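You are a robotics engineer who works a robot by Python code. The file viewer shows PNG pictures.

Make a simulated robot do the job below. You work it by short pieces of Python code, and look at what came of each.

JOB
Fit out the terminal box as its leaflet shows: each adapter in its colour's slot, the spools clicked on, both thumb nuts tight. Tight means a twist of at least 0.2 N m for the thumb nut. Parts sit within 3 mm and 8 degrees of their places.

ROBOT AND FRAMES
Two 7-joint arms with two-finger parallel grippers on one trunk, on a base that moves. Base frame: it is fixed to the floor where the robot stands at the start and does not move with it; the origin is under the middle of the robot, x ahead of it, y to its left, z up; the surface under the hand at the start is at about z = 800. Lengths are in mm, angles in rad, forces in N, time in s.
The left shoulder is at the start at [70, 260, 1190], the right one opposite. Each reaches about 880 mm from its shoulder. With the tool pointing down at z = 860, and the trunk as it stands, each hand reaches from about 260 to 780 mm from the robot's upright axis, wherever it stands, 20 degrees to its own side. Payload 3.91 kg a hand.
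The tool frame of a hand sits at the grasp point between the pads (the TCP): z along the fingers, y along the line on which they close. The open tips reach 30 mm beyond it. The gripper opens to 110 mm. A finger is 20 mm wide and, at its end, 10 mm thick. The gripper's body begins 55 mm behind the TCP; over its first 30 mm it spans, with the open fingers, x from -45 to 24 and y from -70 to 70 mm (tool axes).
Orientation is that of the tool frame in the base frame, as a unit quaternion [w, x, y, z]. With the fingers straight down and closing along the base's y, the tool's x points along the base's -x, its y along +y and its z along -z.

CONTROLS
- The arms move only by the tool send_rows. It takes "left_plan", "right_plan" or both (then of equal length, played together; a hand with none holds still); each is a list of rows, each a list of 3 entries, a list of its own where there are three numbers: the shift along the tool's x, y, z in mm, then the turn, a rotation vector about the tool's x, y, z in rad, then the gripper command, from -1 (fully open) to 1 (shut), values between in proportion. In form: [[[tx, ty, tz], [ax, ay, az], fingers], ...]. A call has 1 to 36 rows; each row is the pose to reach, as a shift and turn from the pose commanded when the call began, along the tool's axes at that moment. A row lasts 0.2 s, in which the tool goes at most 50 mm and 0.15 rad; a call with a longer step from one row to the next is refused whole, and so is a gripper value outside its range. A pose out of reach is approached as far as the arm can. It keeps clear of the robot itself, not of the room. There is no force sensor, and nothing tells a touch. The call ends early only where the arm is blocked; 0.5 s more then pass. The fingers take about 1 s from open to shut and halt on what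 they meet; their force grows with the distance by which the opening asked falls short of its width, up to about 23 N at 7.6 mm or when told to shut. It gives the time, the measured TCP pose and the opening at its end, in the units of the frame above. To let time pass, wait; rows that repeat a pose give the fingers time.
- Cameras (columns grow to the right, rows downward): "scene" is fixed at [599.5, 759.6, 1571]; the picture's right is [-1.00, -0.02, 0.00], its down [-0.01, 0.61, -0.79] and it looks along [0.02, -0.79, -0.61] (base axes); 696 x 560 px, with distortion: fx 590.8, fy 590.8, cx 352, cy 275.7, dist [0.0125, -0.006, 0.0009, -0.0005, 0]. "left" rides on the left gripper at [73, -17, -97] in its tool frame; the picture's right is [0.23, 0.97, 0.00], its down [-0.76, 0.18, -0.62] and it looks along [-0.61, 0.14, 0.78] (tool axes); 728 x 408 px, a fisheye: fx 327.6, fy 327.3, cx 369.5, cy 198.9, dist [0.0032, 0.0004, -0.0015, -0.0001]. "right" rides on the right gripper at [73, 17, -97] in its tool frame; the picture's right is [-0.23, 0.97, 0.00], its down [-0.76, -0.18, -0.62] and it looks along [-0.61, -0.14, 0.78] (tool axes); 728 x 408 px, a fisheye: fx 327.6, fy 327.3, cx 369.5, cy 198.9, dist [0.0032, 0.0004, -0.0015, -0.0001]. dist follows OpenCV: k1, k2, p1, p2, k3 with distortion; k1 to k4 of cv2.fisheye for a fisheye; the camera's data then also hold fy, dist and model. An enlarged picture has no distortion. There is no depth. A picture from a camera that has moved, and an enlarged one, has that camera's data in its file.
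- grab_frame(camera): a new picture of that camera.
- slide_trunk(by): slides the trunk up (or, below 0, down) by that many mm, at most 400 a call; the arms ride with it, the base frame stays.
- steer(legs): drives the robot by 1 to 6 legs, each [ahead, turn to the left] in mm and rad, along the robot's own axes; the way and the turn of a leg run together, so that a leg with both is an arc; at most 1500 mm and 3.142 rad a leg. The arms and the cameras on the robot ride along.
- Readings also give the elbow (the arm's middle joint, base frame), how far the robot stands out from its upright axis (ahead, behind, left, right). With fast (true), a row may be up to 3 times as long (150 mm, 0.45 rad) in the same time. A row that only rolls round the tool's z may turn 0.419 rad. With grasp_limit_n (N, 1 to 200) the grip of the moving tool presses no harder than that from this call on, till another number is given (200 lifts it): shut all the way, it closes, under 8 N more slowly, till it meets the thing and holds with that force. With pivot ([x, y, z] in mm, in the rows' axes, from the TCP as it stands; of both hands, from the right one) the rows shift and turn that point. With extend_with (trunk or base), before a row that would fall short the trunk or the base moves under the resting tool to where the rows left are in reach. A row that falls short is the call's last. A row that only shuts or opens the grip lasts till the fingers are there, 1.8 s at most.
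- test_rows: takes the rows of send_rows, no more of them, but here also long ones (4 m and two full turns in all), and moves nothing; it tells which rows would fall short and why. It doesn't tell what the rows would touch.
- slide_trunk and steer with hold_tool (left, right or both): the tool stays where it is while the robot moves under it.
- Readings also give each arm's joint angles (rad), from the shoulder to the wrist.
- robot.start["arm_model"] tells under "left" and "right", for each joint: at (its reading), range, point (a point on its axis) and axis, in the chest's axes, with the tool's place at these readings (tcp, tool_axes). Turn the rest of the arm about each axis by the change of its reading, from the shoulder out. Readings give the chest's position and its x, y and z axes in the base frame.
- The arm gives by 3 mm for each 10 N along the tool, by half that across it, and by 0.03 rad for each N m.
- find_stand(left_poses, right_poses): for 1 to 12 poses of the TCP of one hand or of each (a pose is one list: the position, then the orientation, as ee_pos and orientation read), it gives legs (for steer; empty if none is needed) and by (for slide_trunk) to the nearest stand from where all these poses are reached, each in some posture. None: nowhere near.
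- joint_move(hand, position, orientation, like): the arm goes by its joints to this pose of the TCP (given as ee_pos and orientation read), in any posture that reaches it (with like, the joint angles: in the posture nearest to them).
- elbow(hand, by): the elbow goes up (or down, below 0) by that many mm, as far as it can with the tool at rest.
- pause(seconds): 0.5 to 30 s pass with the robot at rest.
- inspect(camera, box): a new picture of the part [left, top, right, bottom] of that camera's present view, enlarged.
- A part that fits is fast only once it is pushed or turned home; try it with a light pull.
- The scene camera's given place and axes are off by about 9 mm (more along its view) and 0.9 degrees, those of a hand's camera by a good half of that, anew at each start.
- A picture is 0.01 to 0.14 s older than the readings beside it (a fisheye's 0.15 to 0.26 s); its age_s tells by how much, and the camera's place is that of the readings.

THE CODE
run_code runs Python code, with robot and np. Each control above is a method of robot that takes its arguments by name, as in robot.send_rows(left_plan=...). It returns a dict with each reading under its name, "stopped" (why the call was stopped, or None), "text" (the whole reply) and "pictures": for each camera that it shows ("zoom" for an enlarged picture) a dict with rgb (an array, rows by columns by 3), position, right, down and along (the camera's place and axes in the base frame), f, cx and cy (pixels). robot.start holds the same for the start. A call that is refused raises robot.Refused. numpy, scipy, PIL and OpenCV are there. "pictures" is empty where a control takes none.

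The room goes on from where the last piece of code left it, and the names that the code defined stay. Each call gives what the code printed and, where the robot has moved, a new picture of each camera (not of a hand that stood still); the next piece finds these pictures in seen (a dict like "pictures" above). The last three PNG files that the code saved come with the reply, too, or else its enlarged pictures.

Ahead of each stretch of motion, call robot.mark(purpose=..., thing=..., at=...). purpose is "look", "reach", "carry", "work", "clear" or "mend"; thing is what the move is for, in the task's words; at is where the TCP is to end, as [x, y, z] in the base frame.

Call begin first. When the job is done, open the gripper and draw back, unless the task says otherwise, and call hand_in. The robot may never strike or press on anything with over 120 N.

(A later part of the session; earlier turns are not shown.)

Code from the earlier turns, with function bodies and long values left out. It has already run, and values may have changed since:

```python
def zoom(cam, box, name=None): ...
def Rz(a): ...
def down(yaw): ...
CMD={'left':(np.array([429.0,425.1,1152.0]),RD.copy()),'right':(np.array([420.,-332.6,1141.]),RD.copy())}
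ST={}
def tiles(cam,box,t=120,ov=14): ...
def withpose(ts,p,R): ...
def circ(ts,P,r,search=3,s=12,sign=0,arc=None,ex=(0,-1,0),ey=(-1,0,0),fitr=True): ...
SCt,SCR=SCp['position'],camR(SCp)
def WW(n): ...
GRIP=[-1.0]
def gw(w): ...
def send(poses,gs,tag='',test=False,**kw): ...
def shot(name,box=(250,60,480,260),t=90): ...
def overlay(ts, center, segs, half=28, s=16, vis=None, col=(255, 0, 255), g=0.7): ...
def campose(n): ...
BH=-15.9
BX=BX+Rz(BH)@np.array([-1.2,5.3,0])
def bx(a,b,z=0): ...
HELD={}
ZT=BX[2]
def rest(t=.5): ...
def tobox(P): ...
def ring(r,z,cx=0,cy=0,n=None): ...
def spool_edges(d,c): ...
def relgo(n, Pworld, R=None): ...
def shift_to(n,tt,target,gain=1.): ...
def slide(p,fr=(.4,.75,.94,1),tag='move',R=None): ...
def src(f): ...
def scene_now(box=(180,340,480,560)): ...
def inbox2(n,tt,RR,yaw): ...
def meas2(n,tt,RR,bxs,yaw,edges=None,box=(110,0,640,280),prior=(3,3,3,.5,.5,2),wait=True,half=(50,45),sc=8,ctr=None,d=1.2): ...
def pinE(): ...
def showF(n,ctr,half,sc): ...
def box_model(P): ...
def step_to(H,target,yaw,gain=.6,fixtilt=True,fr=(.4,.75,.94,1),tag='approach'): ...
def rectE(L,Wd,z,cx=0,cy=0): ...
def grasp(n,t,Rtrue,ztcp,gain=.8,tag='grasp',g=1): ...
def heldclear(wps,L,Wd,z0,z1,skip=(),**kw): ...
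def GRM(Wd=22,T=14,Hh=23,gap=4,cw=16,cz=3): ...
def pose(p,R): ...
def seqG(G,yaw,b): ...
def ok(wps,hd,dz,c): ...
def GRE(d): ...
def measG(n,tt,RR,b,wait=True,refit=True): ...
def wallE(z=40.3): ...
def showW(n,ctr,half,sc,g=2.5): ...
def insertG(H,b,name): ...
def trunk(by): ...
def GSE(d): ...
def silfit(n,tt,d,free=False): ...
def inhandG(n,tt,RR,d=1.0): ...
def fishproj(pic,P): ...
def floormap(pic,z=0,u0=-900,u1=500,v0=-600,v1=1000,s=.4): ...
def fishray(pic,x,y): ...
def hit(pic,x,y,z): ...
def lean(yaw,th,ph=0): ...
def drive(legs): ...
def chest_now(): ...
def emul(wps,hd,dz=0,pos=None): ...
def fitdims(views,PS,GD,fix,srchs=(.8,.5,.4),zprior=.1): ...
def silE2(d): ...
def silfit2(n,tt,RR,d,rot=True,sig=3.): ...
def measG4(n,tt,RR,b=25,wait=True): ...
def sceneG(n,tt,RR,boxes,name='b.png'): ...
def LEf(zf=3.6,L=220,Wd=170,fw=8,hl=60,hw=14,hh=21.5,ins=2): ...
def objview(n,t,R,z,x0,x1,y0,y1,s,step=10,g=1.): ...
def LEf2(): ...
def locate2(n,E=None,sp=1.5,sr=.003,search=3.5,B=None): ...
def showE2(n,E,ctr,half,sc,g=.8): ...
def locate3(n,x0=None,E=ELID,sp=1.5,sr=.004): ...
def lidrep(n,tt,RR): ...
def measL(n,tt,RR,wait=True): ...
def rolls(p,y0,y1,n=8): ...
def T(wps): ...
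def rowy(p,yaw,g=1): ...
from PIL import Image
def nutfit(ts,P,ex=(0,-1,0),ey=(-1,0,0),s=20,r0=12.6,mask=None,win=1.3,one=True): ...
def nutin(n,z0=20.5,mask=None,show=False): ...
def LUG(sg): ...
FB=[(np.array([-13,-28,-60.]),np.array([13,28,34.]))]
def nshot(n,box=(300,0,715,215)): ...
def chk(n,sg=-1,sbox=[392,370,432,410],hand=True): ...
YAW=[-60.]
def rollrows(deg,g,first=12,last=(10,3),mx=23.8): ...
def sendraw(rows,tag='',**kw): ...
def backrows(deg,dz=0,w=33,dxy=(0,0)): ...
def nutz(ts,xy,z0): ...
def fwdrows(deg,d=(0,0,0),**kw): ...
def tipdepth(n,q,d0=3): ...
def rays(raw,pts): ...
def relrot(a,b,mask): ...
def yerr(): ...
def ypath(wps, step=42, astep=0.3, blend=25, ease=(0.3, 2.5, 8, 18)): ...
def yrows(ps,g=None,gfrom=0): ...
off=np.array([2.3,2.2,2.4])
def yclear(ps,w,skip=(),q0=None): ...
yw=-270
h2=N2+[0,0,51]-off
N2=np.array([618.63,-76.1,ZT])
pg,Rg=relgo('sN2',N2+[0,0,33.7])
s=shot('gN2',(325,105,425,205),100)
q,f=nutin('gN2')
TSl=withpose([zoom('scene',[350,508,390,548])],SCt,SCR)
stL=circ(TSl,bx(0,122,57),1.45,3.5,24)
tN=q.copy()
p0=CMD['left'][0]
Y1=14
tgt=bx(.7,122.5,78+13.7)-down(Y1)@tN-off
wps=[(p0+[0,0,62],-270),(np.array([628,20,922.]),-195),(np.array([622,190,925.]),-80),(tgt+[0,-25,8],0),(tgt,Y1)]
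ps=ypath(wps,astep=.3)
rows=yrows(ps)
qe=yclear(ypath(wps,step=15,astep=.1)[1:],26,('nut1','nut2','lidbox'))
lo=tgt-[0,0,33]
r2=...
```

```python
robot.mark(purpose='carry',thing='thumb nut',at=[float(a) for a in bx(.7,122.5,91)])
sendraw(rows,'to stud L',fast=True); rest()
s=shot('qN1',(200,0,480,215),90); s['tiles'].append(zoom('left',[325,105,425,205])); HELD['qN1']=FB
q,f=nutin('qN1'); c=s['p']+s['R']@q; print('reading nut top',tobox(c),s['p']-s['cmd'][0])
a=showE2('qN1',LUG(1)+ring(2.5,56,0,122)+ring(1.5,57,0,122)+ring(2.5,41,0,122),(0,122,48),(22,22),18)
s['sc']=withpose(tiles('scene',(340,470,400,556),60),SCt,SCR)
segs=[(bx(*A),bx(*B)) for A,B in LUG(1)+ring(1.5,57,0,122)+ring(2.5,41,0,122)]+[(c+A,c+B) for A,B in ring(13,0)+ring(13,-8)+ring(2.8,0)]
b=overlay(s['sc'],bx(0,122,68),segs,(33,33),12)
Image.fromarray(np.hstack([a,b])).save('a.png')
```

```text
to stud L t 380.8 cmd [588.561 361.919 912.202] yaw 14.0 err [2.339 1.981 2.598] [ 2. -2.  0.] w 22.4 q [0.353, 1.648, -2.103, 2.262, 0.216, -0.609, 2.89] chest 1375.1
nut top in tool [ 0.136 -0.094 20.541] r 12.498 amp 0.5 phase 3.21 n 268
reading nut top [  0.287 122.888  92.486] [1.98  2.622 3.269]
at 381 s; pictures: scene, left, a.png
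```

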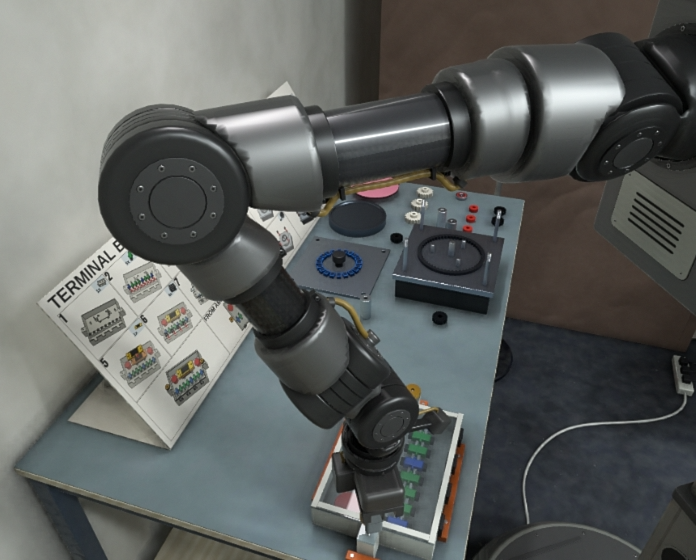

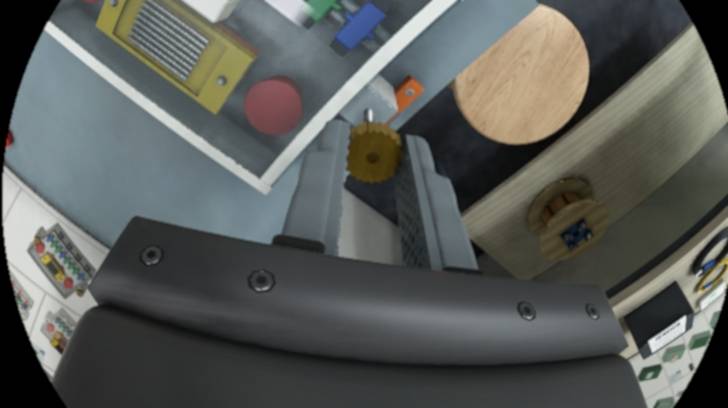

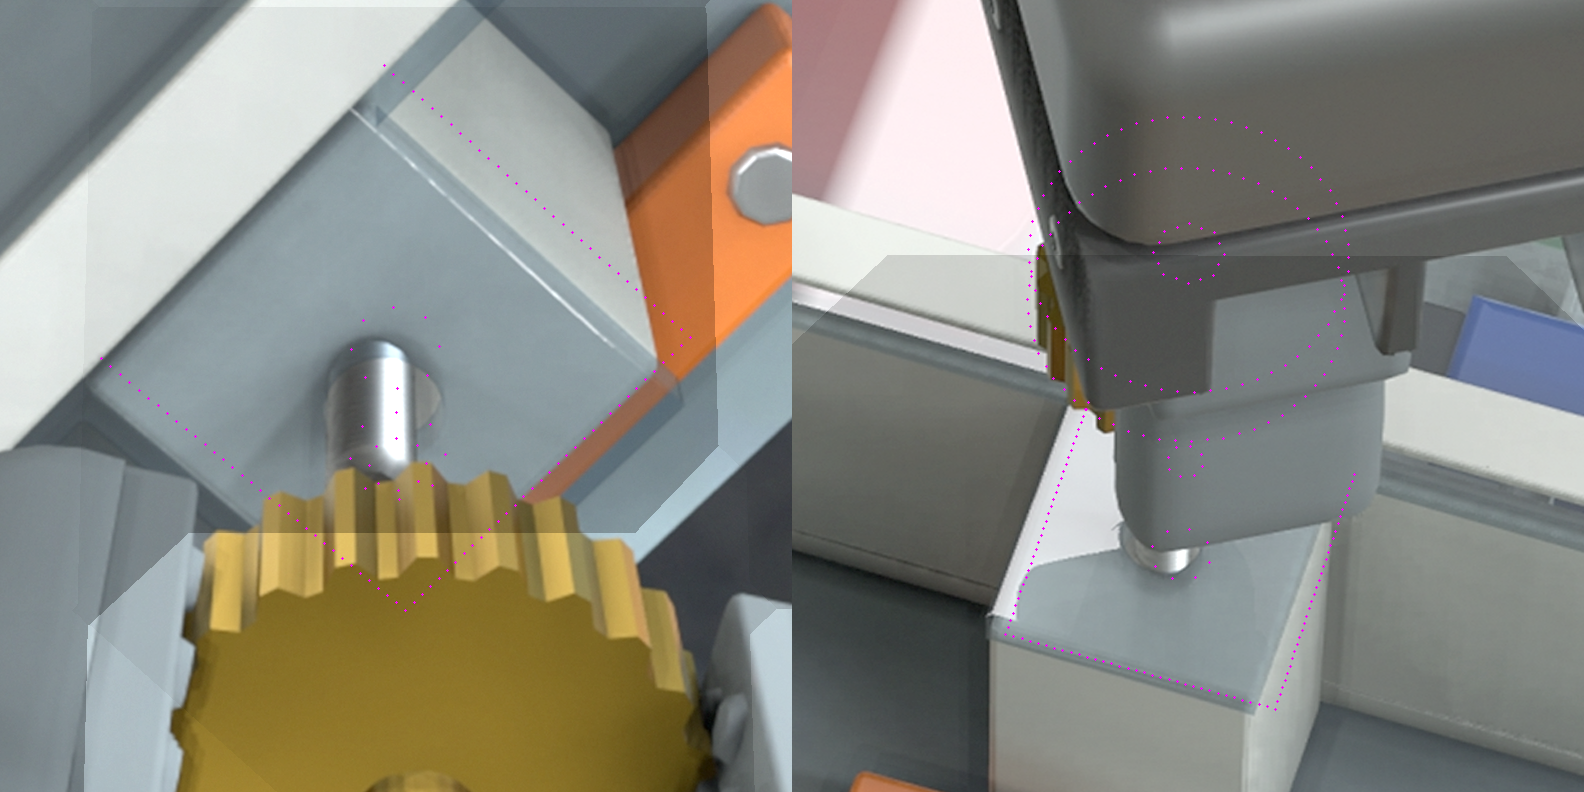

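```python
a=objview('qN1',BX,Rz(BH),41,-18,18,104,140,22,step=2*5)
a2=objview('pN1',BX,Rz(BH),41,-18,18,-140,-104,22,step=2*5)
r=circ(WW('qN1'),bx(2.3,121.7,41),2.5,1.2,24,fitr=False,arc=(0,190),ex=(0,-1,0),ey=(-1,0,0)); print('stud base',tobox(r['P']),r['sc'])
Image.fromarray(np.hstack([a,a2])).save('a.png'); Image.fromarray(r['vis']).save('b.png')
print(tobox(campose('qN1')[0]),tobox(campose('pN1')[0]))
```

```text
stud base [  2.469 122.059  41.   ] 2.011880376427451
[-50.663  72.964 210.077] [-60.845 -87.408 207.614]
at 381 s; pictures: a.png, b.png
```

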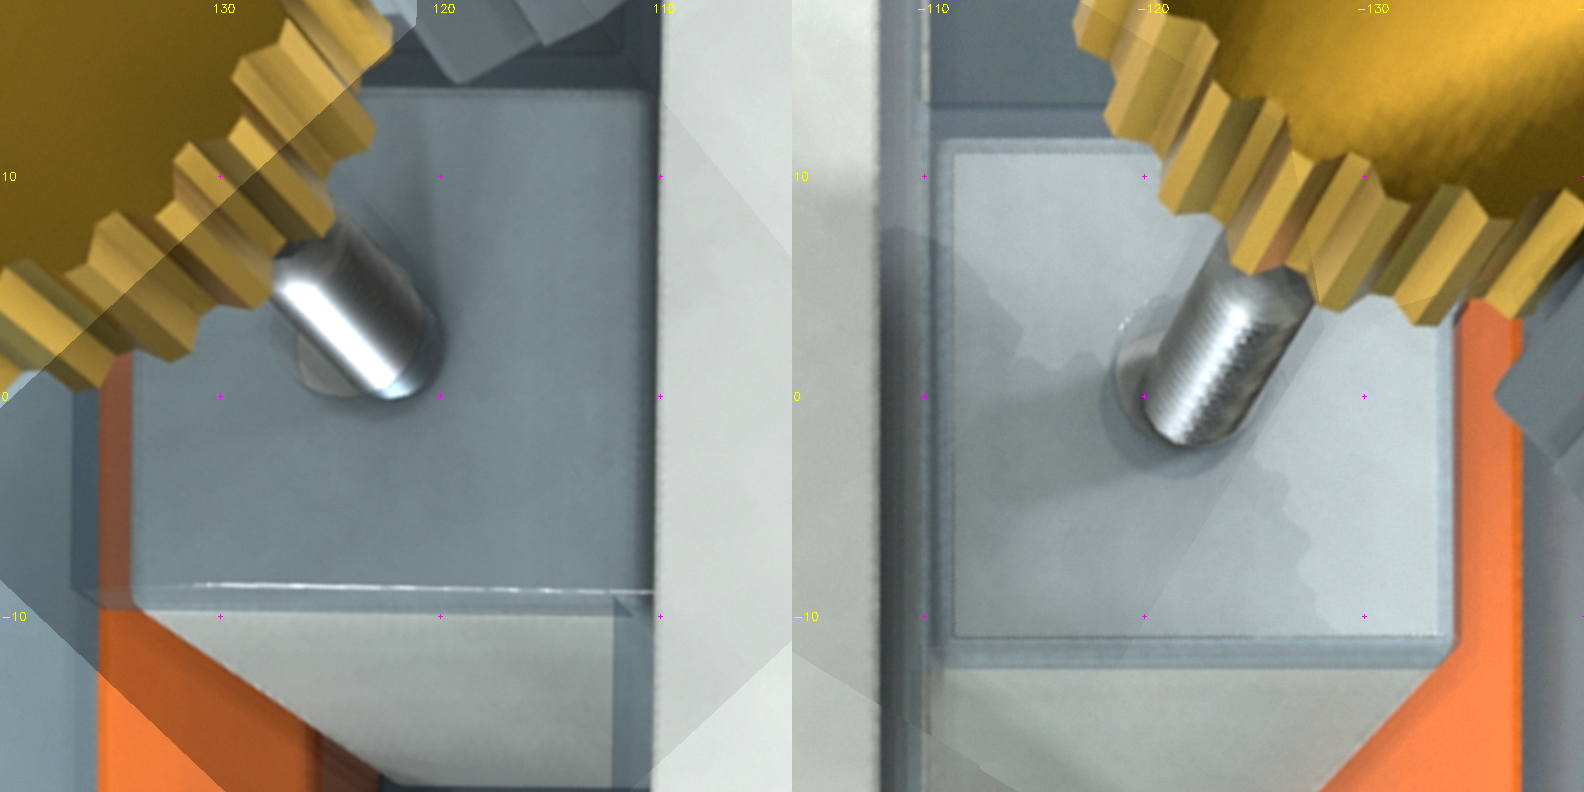

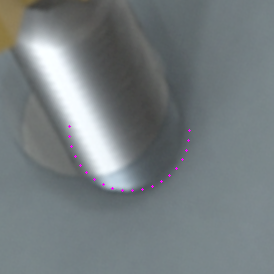

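```python
robot.mark(purpose='carry',thing='thumb nut',at=[float(a) for a in bx(2,122,92.5)])
p=CMD['left'][0]+Rz(BH)@np.array([1.8,-.9,0])*.85+[0,0,-19.8]
slide(p,tag='hover low'); rest()
def lshot(n):
    s=shot(n,(250,20,460,215),90); s['tiles'].append(zoom('left',[325,105,425,205])); HELD[n]=FB
    q,f=nutin(n); c=s['p']+s['R']@q; print('reading nut top',tobox(c),s['p']-s['cmd'][0]); s['c']=c
    s['sc']=withpose([zoom('scene',[345,495,395,545])],SCt,SCR)
    segs=[(c+A,c+B) for A,B in ring(13,0)+ring(13,-8)]
    b=overlay(s['sc'],bx(1.5,122,62),segs,(22,22),18)
    a=objview(n,BX,Rz(BH),41,-18,18,104,140,22,step=10)
    Image.fromarray(np.hstack([a,b])).save('a.png'); return q,f
q,f=lshot('qN2')
```

```text
hover low t 382.5 cmd [589.827 360.768 892.402] err [2.573 1.732 2.698] [ 4. -1. -2.] w 22.4 q [0.349, 1.593, -2.098, 2.206, 0.215, -0.606, 2.918] chest 1375.2
nut top in tool [ 0.095 -0.036 20.619] r 12.498 amp 0.5 phase 3.33 n 281
reading nut top [  2.989 121.551  72.206] [2.924 1.697 2.867]
at 383 s; pictures: scene, left, a.png
```

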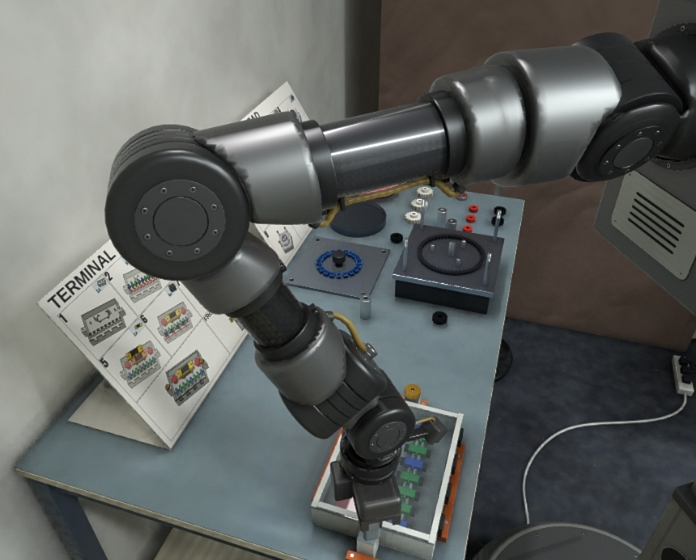

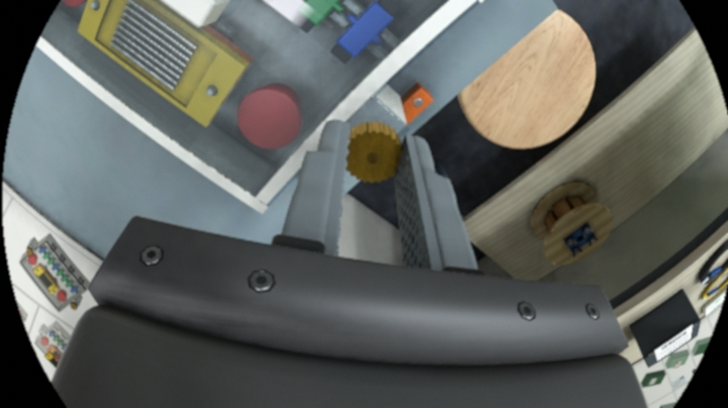

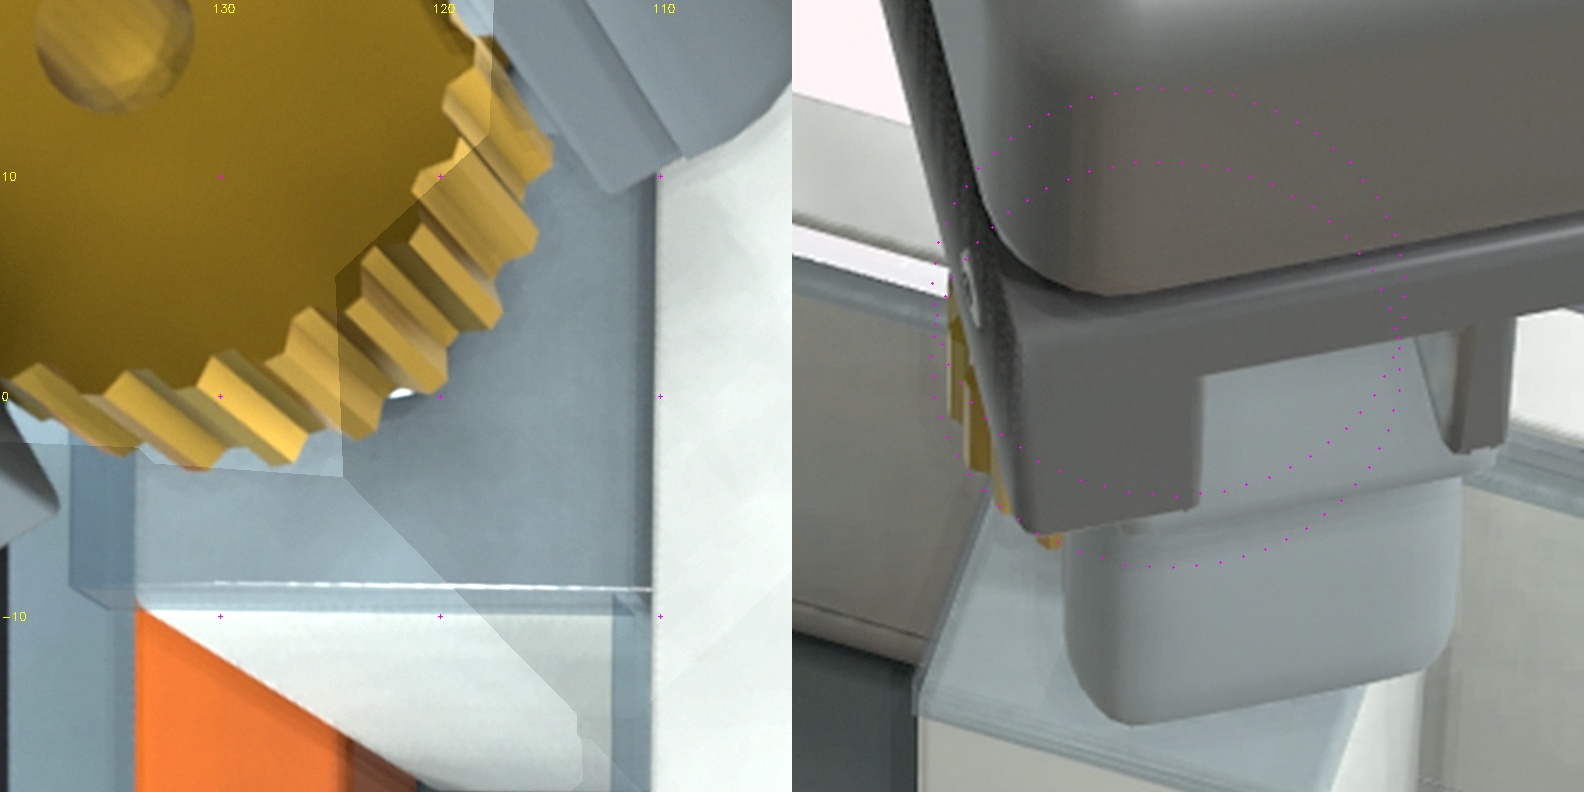

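```python
p=CMD['left'][0]+Rz(BH)@np.array([-.45,.3,0])+[0,0,-4.2]
slide(p,fr=(0,.1,.45,.8,1),tag='onto stud'); rest()
q,f=lshot('qN3')
```

```text
onto stud t 384.0 cmd [589.475 361.179 888.202] err [1.225 1.321 4.098] [ 4.  0. -2.] w 22.4 q [0.346, 1.587, -2.101, 2.197, 0.222, -0.602, 2.918] chest 1375.2
nut top in tool [ 0.083 -0.041 20.636] r 12.497 amp 0.51 phase 3.28 n 277
reading nut top [  1.32  121.484  69.02 ] [1.676 1.685 3.898]
at 385 s; pictures: scene, left, a.png
```

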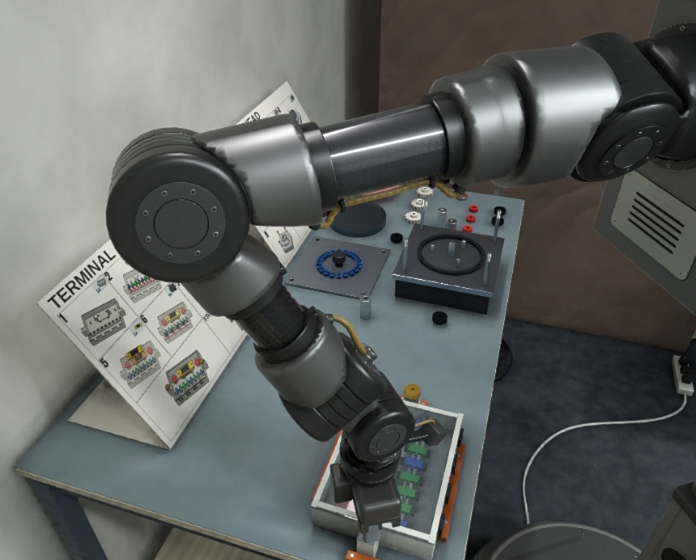

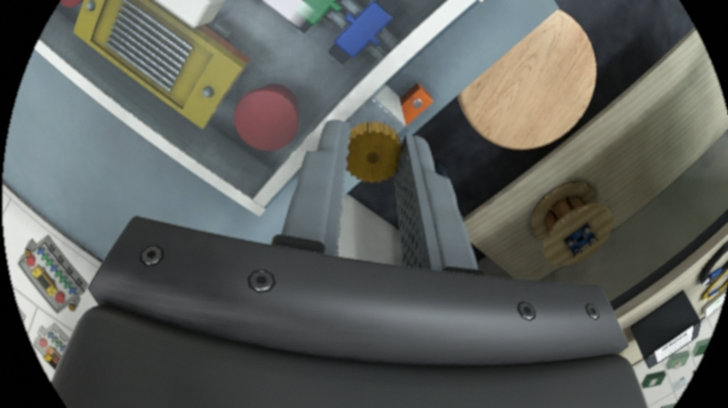

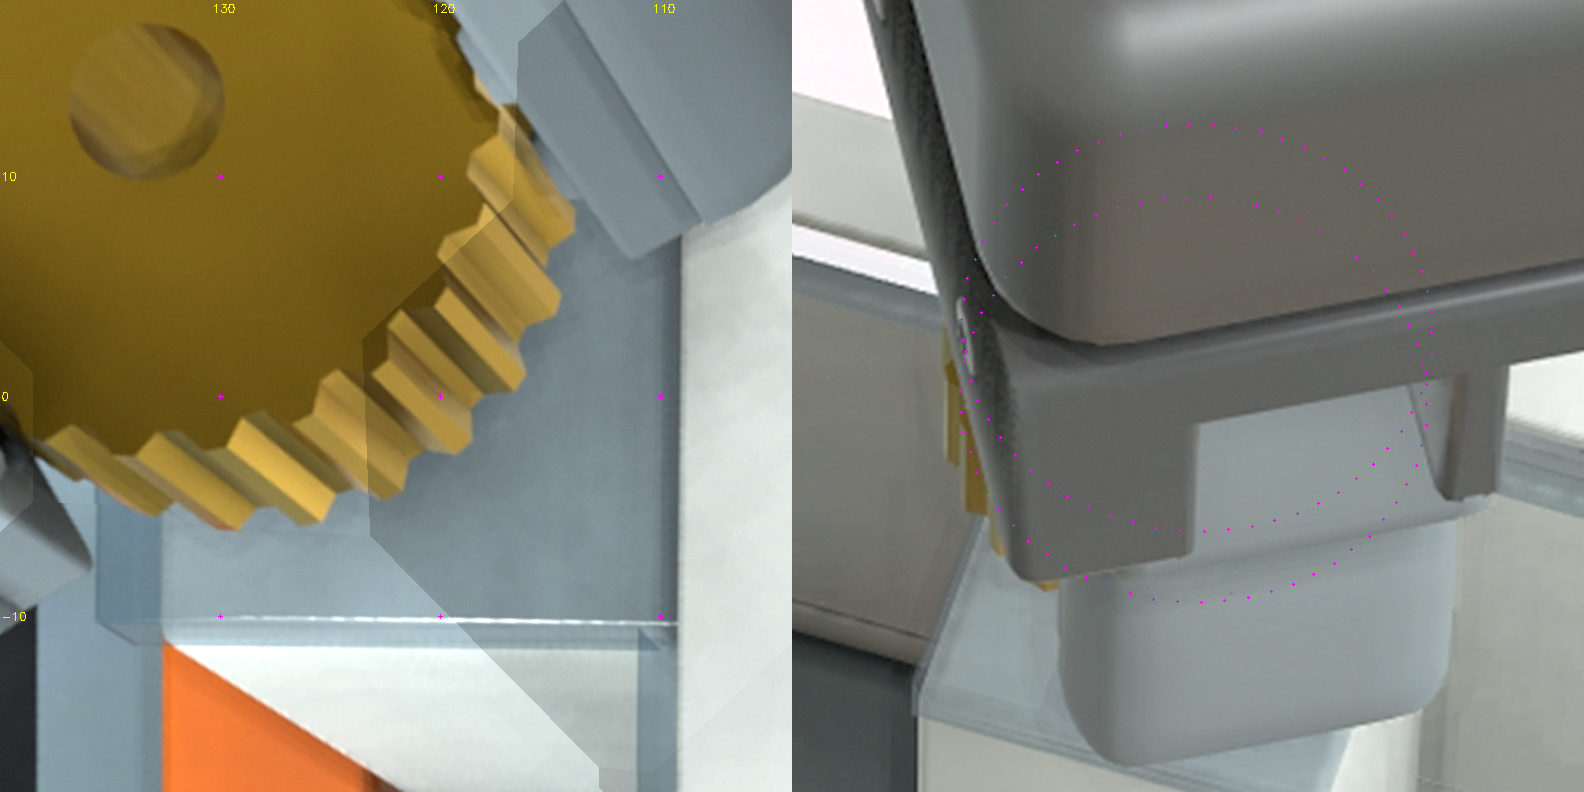

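```python
p=CMD['left'][0]+Rz(BH)@np.array([-.3,-.1,0])+[0,0,-7.3]
slide(p,fr=(.25,.55,.8,.95,1),tag='onto stud'); rest()
q,f=lshot('qN4')
b=tipdepth('qN4',q,5); print('stud tip below nut top',round(b[1],2),b[2],round(b[3]['sc'],2))
Image.fromarray(f['vis']).save('b.png')
```

```text
onto stud t 385.7 cmd [589.159 361.164 880.902] err [2.141 3.036 4.798] [ 4.  0. -2.] w 22.4 q [0.34, 1.566, -2.101, 2.178, 0.227, -0.602, 2.925] chest 1375.2
nut top in tool [ 0.533 -0.129 20.134] r 12.497 amp 0.5 phase 3.17 n 286
reading nut top [  0.974 122.116  63.032] [2.225 2.565 4.71 ]
stud tip below nut top 5.0 [0. 0. 0.] 1.49
at 386 s; pictures: scene, left, a.png, b.png
```

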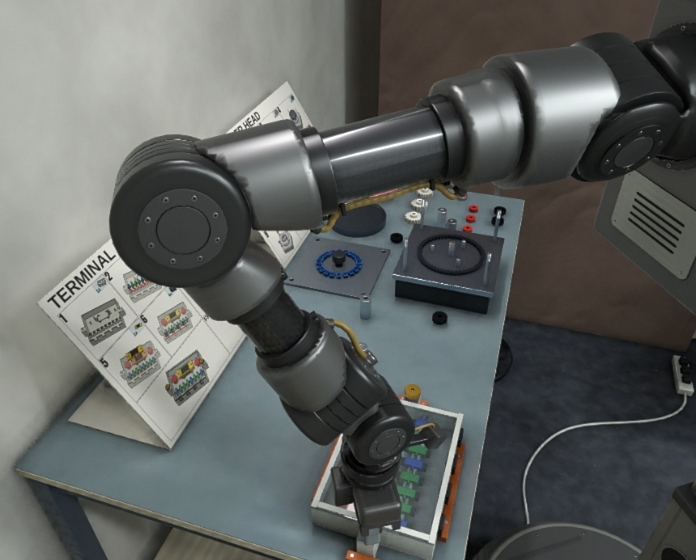

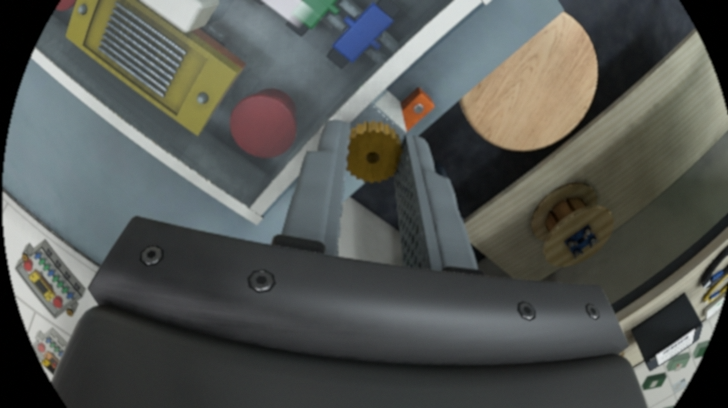

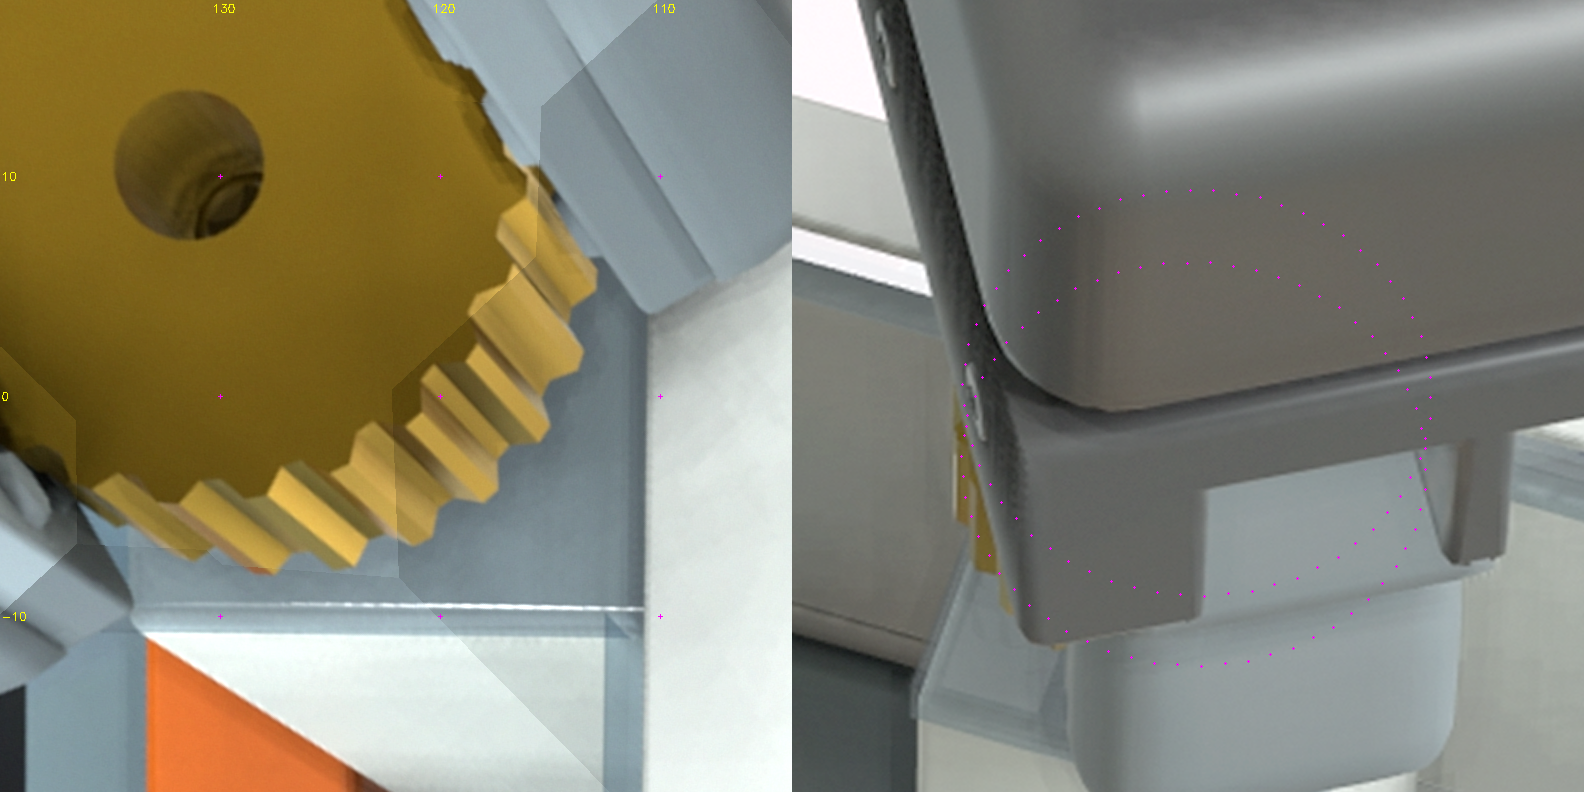

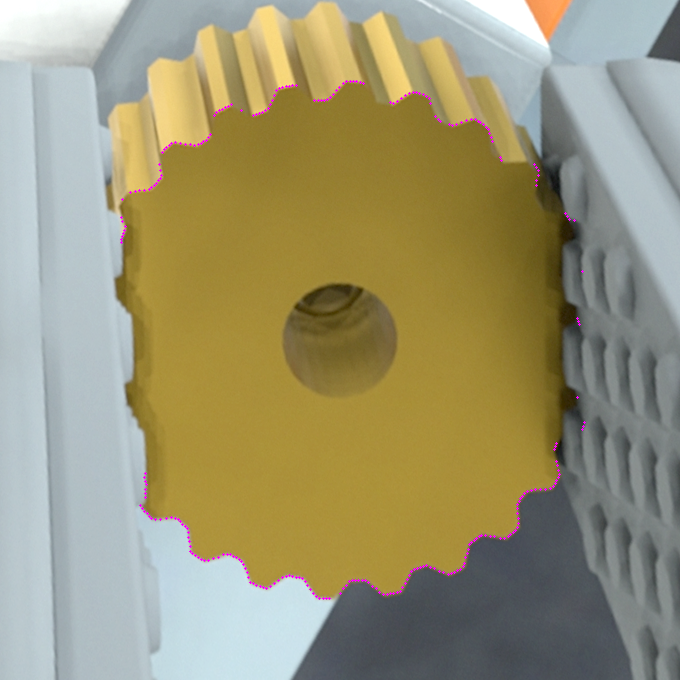

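```python
robot.mark(purpose='work',thing='thumb nut',at=[float(a) for a in bx(2,122,82)])
sendraw(rollrows(330,1),'stroke 1')
def look(n,d0):
    s=shot(n,(325,105,425,205),100); q,f=nutin(n); print('reading nut top',tobox(s['p']+s['R']@q))
    b=tipdepth(n,q,d0); print('stud tip below nut top',round(b[1],2),b[2],round(b[3]['sc'],2))
    Image.fromarray(f['vis']).save('a.png'); return q,b[1]
q,d=look('uN1',4.3)
```

```text
stroke 1 t 389.8 cmd [589.159 361.164 880.902] yaw -316.0 err [1.841 2.736 3.398] [-0. -4.  3.] w 22.2 q [0.141, 1.562, -1.911, 2.176, 0.244, -0.604, -2.838] chest 1375.1
nut top in tool [ 0.606 -0.199 19.983] r 12.497 amp 0.51 phase 2.45 n 289
reading nut top [  1.574 121.702  62.572]
stud tip below nut top 4.3 [0. 0. 0.] 1.75
at 390 s; pictures: scene, left, a.png
```

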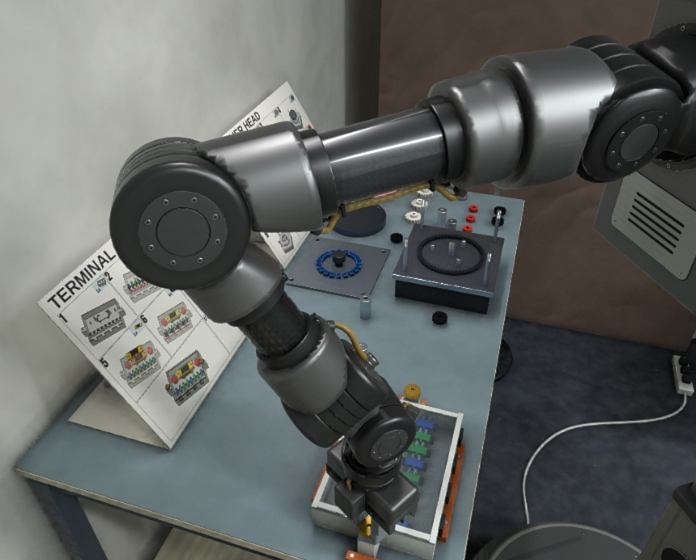

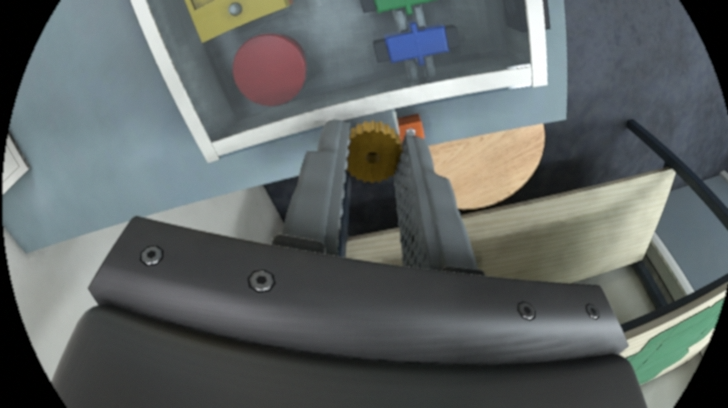

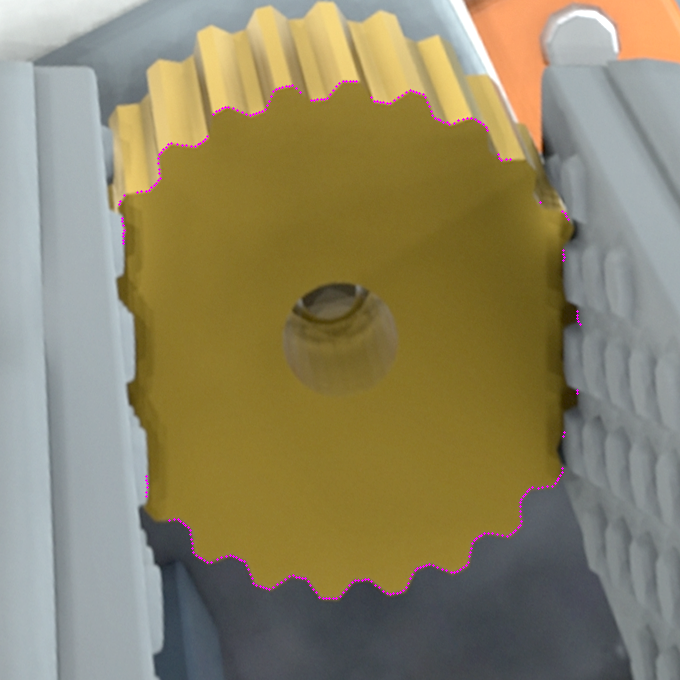

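```python
robot.mark(purpose='work',thing='thumb nut',at=[float(a) for a in bx(2,122,81)])
sendraw(backrows(330,dz=0),'swing back')
q,d=look('uN1b',4.3)
```

```text
swing back t 393.9 cmd [589.159 361.164 880.902] yaw 14.0 err [1.641 2.836 3.798] [4. 0. 2.] w 33.3 q [-0.014, 1.562, -1.745, 2.175, 0.222, -0.602, 2.93] chest 1375.2
nut top in tool [ 0.689 -0.639 19.282] r 12.497 amp 0.5 phase -0.06 n 360
reading nut top [  0.381 122.046  62.936]
stud tip below nut top 4.3 [0. 0. 0.] 2.0
at 394 s; pictures: scene, left, a.png
```

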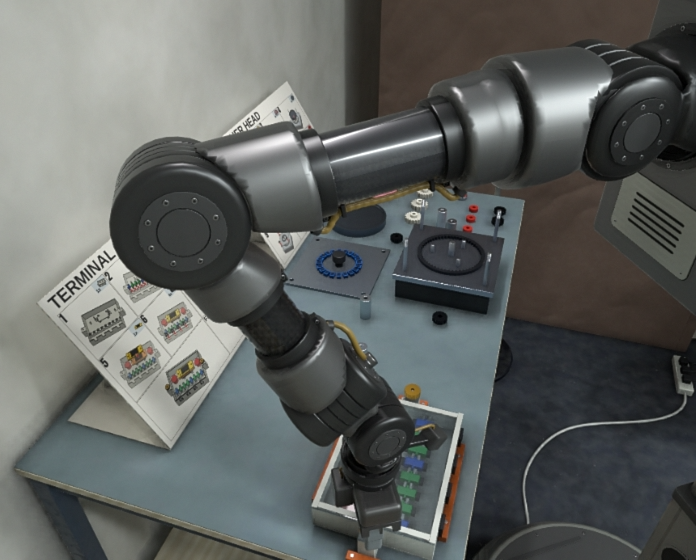

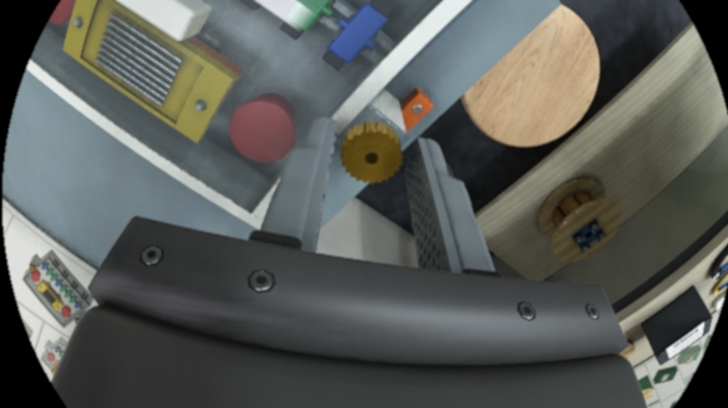

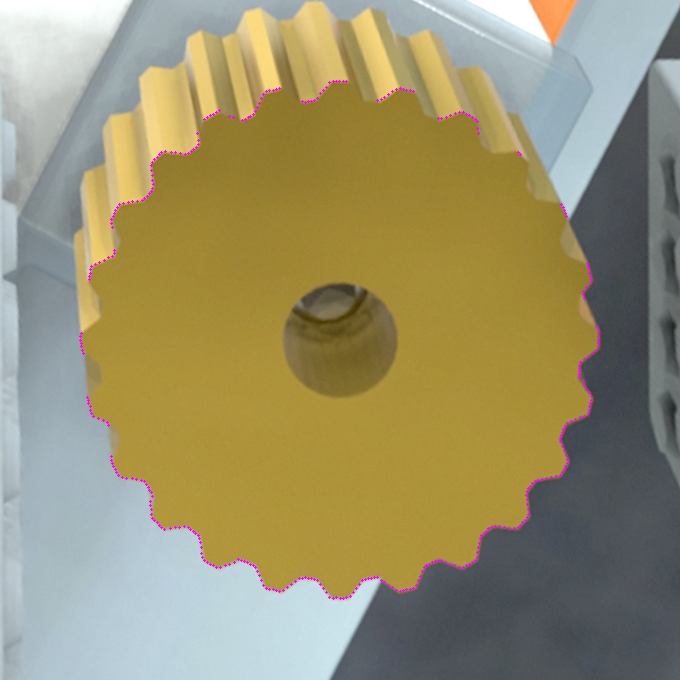

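```python
def cen(q,k=.5,dz=0): v=CMD['left'][1]@np.array([q[0],q[1],0])*k; return (v[0],v[1],-dz)
robot.mark(purpose='work',thing='thumb nut',at=[float(a) for a in bx(2,122,80.5)])
sendraw(fwdrows(330,cen(q)),'stroke 2')
q,d=look('uN2',3.6)
assert abs(d-3.55)<.35
sendraw(backrows(330,dz=.6),'swing back')
q,d=look('uN2b',3.6)
```

```text
stroke 2 t 398.7 cmd [588.902 360.77  880.902] yaw -316.0 err [1.198 2.83  3.498] [2. 1. 5.] w 23.7 q [-0.131, 1.564, -1.632, 2.18, 0.23, -0.606, -2.831] chest 1375.1
nut top in tool [ 0.167 -0.204 19.23 ] r 12.497 amp 0.5 phase 1.53 n 310
reading nut top [  0.136 121.22   63.49 ]
stud tip below nut top 3.6 [0. 0. 0.] 1.99
swing back t 403.6 cmd [588.902 360.77  880.302] yaw 14.0 err [4.198 1.93  3.498] [4. 0. 4.] w 32.8 q [-0.222, 1.562, -1.532, 2.175, 0.218, -0.604, 2.932] chest 1375.1
nut top in tool [ 0.789  0.841 21.376] r 12.498 amp 0.5 phase 1.33 n 360
reading nut top [  1.211 122.179  60.281]
stud tip below nut top 3.6 [0. 0. 0.] 2.3
at 404 s; pictures: scene, a.png
```

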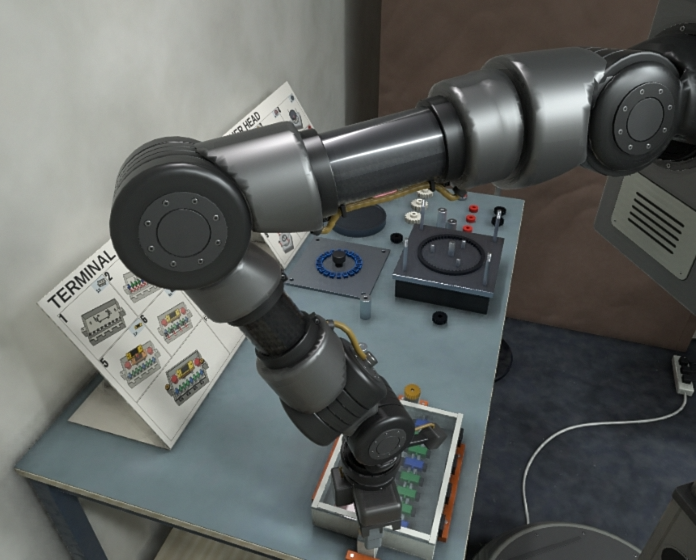

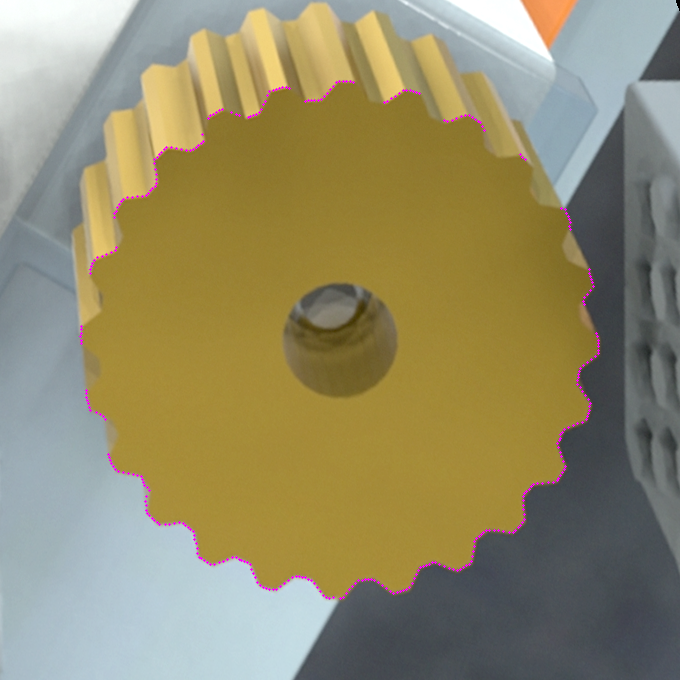

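```python
robot.mark(purpose='work',thing='thumb nut',at=[float(a) for a in bx(2,122,79.5)])
sendraw(fwdrows(330,cen(q,.4,1.4)),'stroke 3')
q,d=look('uN3',2.9)
assert abs(d-2.85)<.35
sendraw(backrows(330,dz=.7),'swing back')
q,d=look('uN3b',2.9)
```

```text
stroke 3 t 408.1 cmd [588.515 361.02  878.902] yaw -316.0 err [2.885 2.38  1.898] [ 2. -6. -1.] w 23.5 q [-0.29, 1.557, -1.471, 2.169, 0.232, -0.604, -2.838] chest 1375.2
nut top in tool [ 0.838 -0.181 18.91 ] r 12.497 amp 0.5 phase 1.82 n 314
reading nut top [  0.969 120.897  60.026]
stud tip below nut top 2.8 [-0.   -0.04  0.  ] 2.22
swing back t 412.3 cmd [588.515 361.02  878.202] yaw 14.0 err [2.585 1.68  3.198] [2. 0. 6.] w 32.9 q [-0.353, 1.555, -1.401, 2.168, 0.218, -0.6, 2.932] chest 1375.2
nut top in tool [ 0.537  0.193 18.282] r 12.497 amp 0.5 phase 1.48 n 370
reading nut top [  0.558 121.314  61.169]
stud tip below nut top 2.8 [ 0.   -0.04  0.  ] 2.58
at 412 s; pictures: scene, a.png
```

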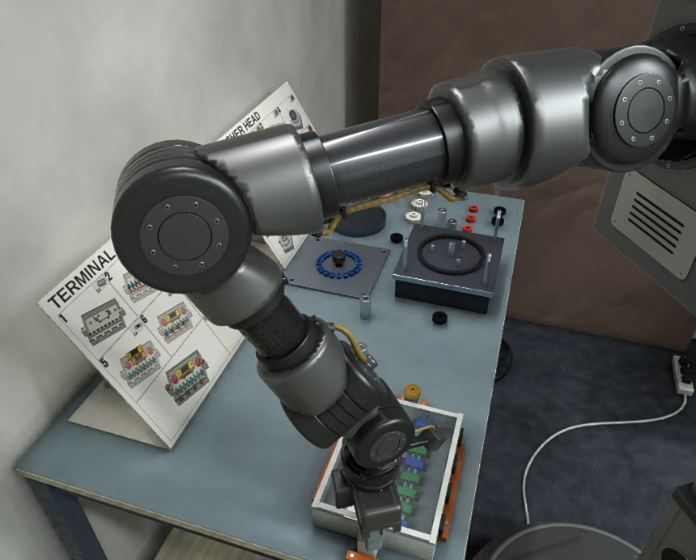

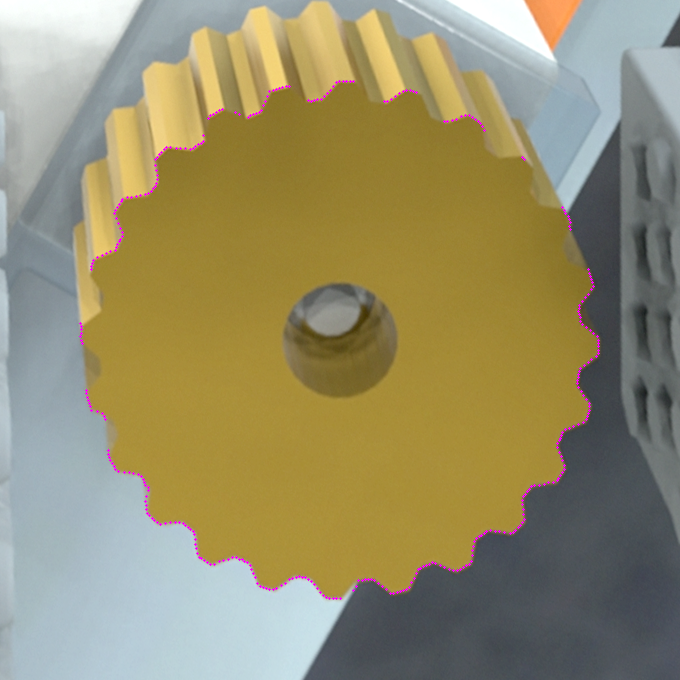

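```python
robot.mark(purpose='work',thing='thumb nut',at=[float(a) for a in bx(2,122,78.5)])
sendraw(fwdrows(330),'stroke 4')
q,d=look('uN4',2.1)
assert abs(d-2.1)<.2
sendraw(backrows(330,dz=0),'swing back')
q,d=look('uN4b',2.1)
```

```text
stroke 4 t 416.8 cmd [588.515 361.02  878.202] yaw -316.0 err [3.085 2.28  2.398] [-1. -3.  5.] w 22.3 q [-0.389, 1.553, -1.37, 2.164, 0.23, -0.599, -2.836] chest 1375.1
nut top in tool [ 0.761 -0.194 18.108] r 12.497 amp 0.5 phase 1.73 n 285
reading nut top [  1.864 121.723  60.138]
stud tip below nut top 2.1 [-0.   -0.04 -0.  ] 2.44
swing back t 421.6 cmd [588.515 361.02  878.202] yaw 14.0 err [1.885 2.18  2.898] [6. 1. 4.] w 33.2 q [-0.428, 1.557, -1.321, 2.169, 0.211, -0.602, 2.934] chest 1375.2
nut top in tool [ 0.025  0.309 20.243] r 12.497 amp 0.5 phase 1.59 n 354
reading nut top [  0.7   121.554  58.541]
stud tip below nut top 2.1 [-0.   -0.04 -0.  ] 2.79
at 422 s; pictures: scene, a.png
```

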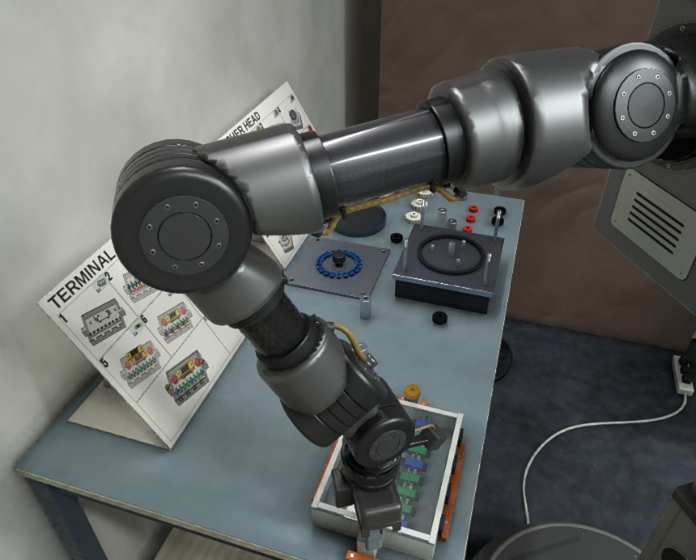

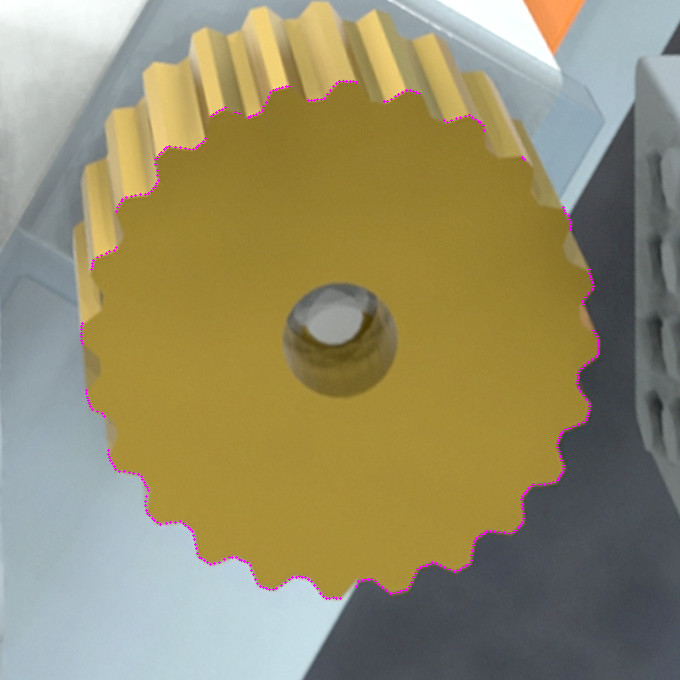

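```python
robot.mark(purpose='work',thing='thumb nut',at=[float(a) for a in bx(2,122,78)])
sendraw(fwdrows(250,(0,0,-.6)),'stroke 5'); rest()
qa,d=look('uN5h',1.9); print('held',yerr(),ST['left_joint angles'],ST['left_width'])
```

```text
stroke 5 t 425.3 cmd [588.515 361.02  877.602] yaw -236.0 err [2.285 3.88  3.698] [ 2. -1.  5.] w 23.6 q [-0.442, 1.557, -1.312, 2.166, 0.218, -0.599, -1.431] chest 1375.2
nut top in tool [ 1.847 -0.216 19.26 ] r 12.497 amp 0.51 phase 0.42 n 365
reading nut top [  2.635 122.089  59.813]
stud tip below nut top 1.7 [ 0.04 -0.04  0.  ] 4.48
held [ 1.766 -0.939  5.354] [-0.442, 1.557, -1.312, 2.166, 0.22, -0.599, -1.433] 23.9
at 426 s; pictures: scene, left, a.png
```

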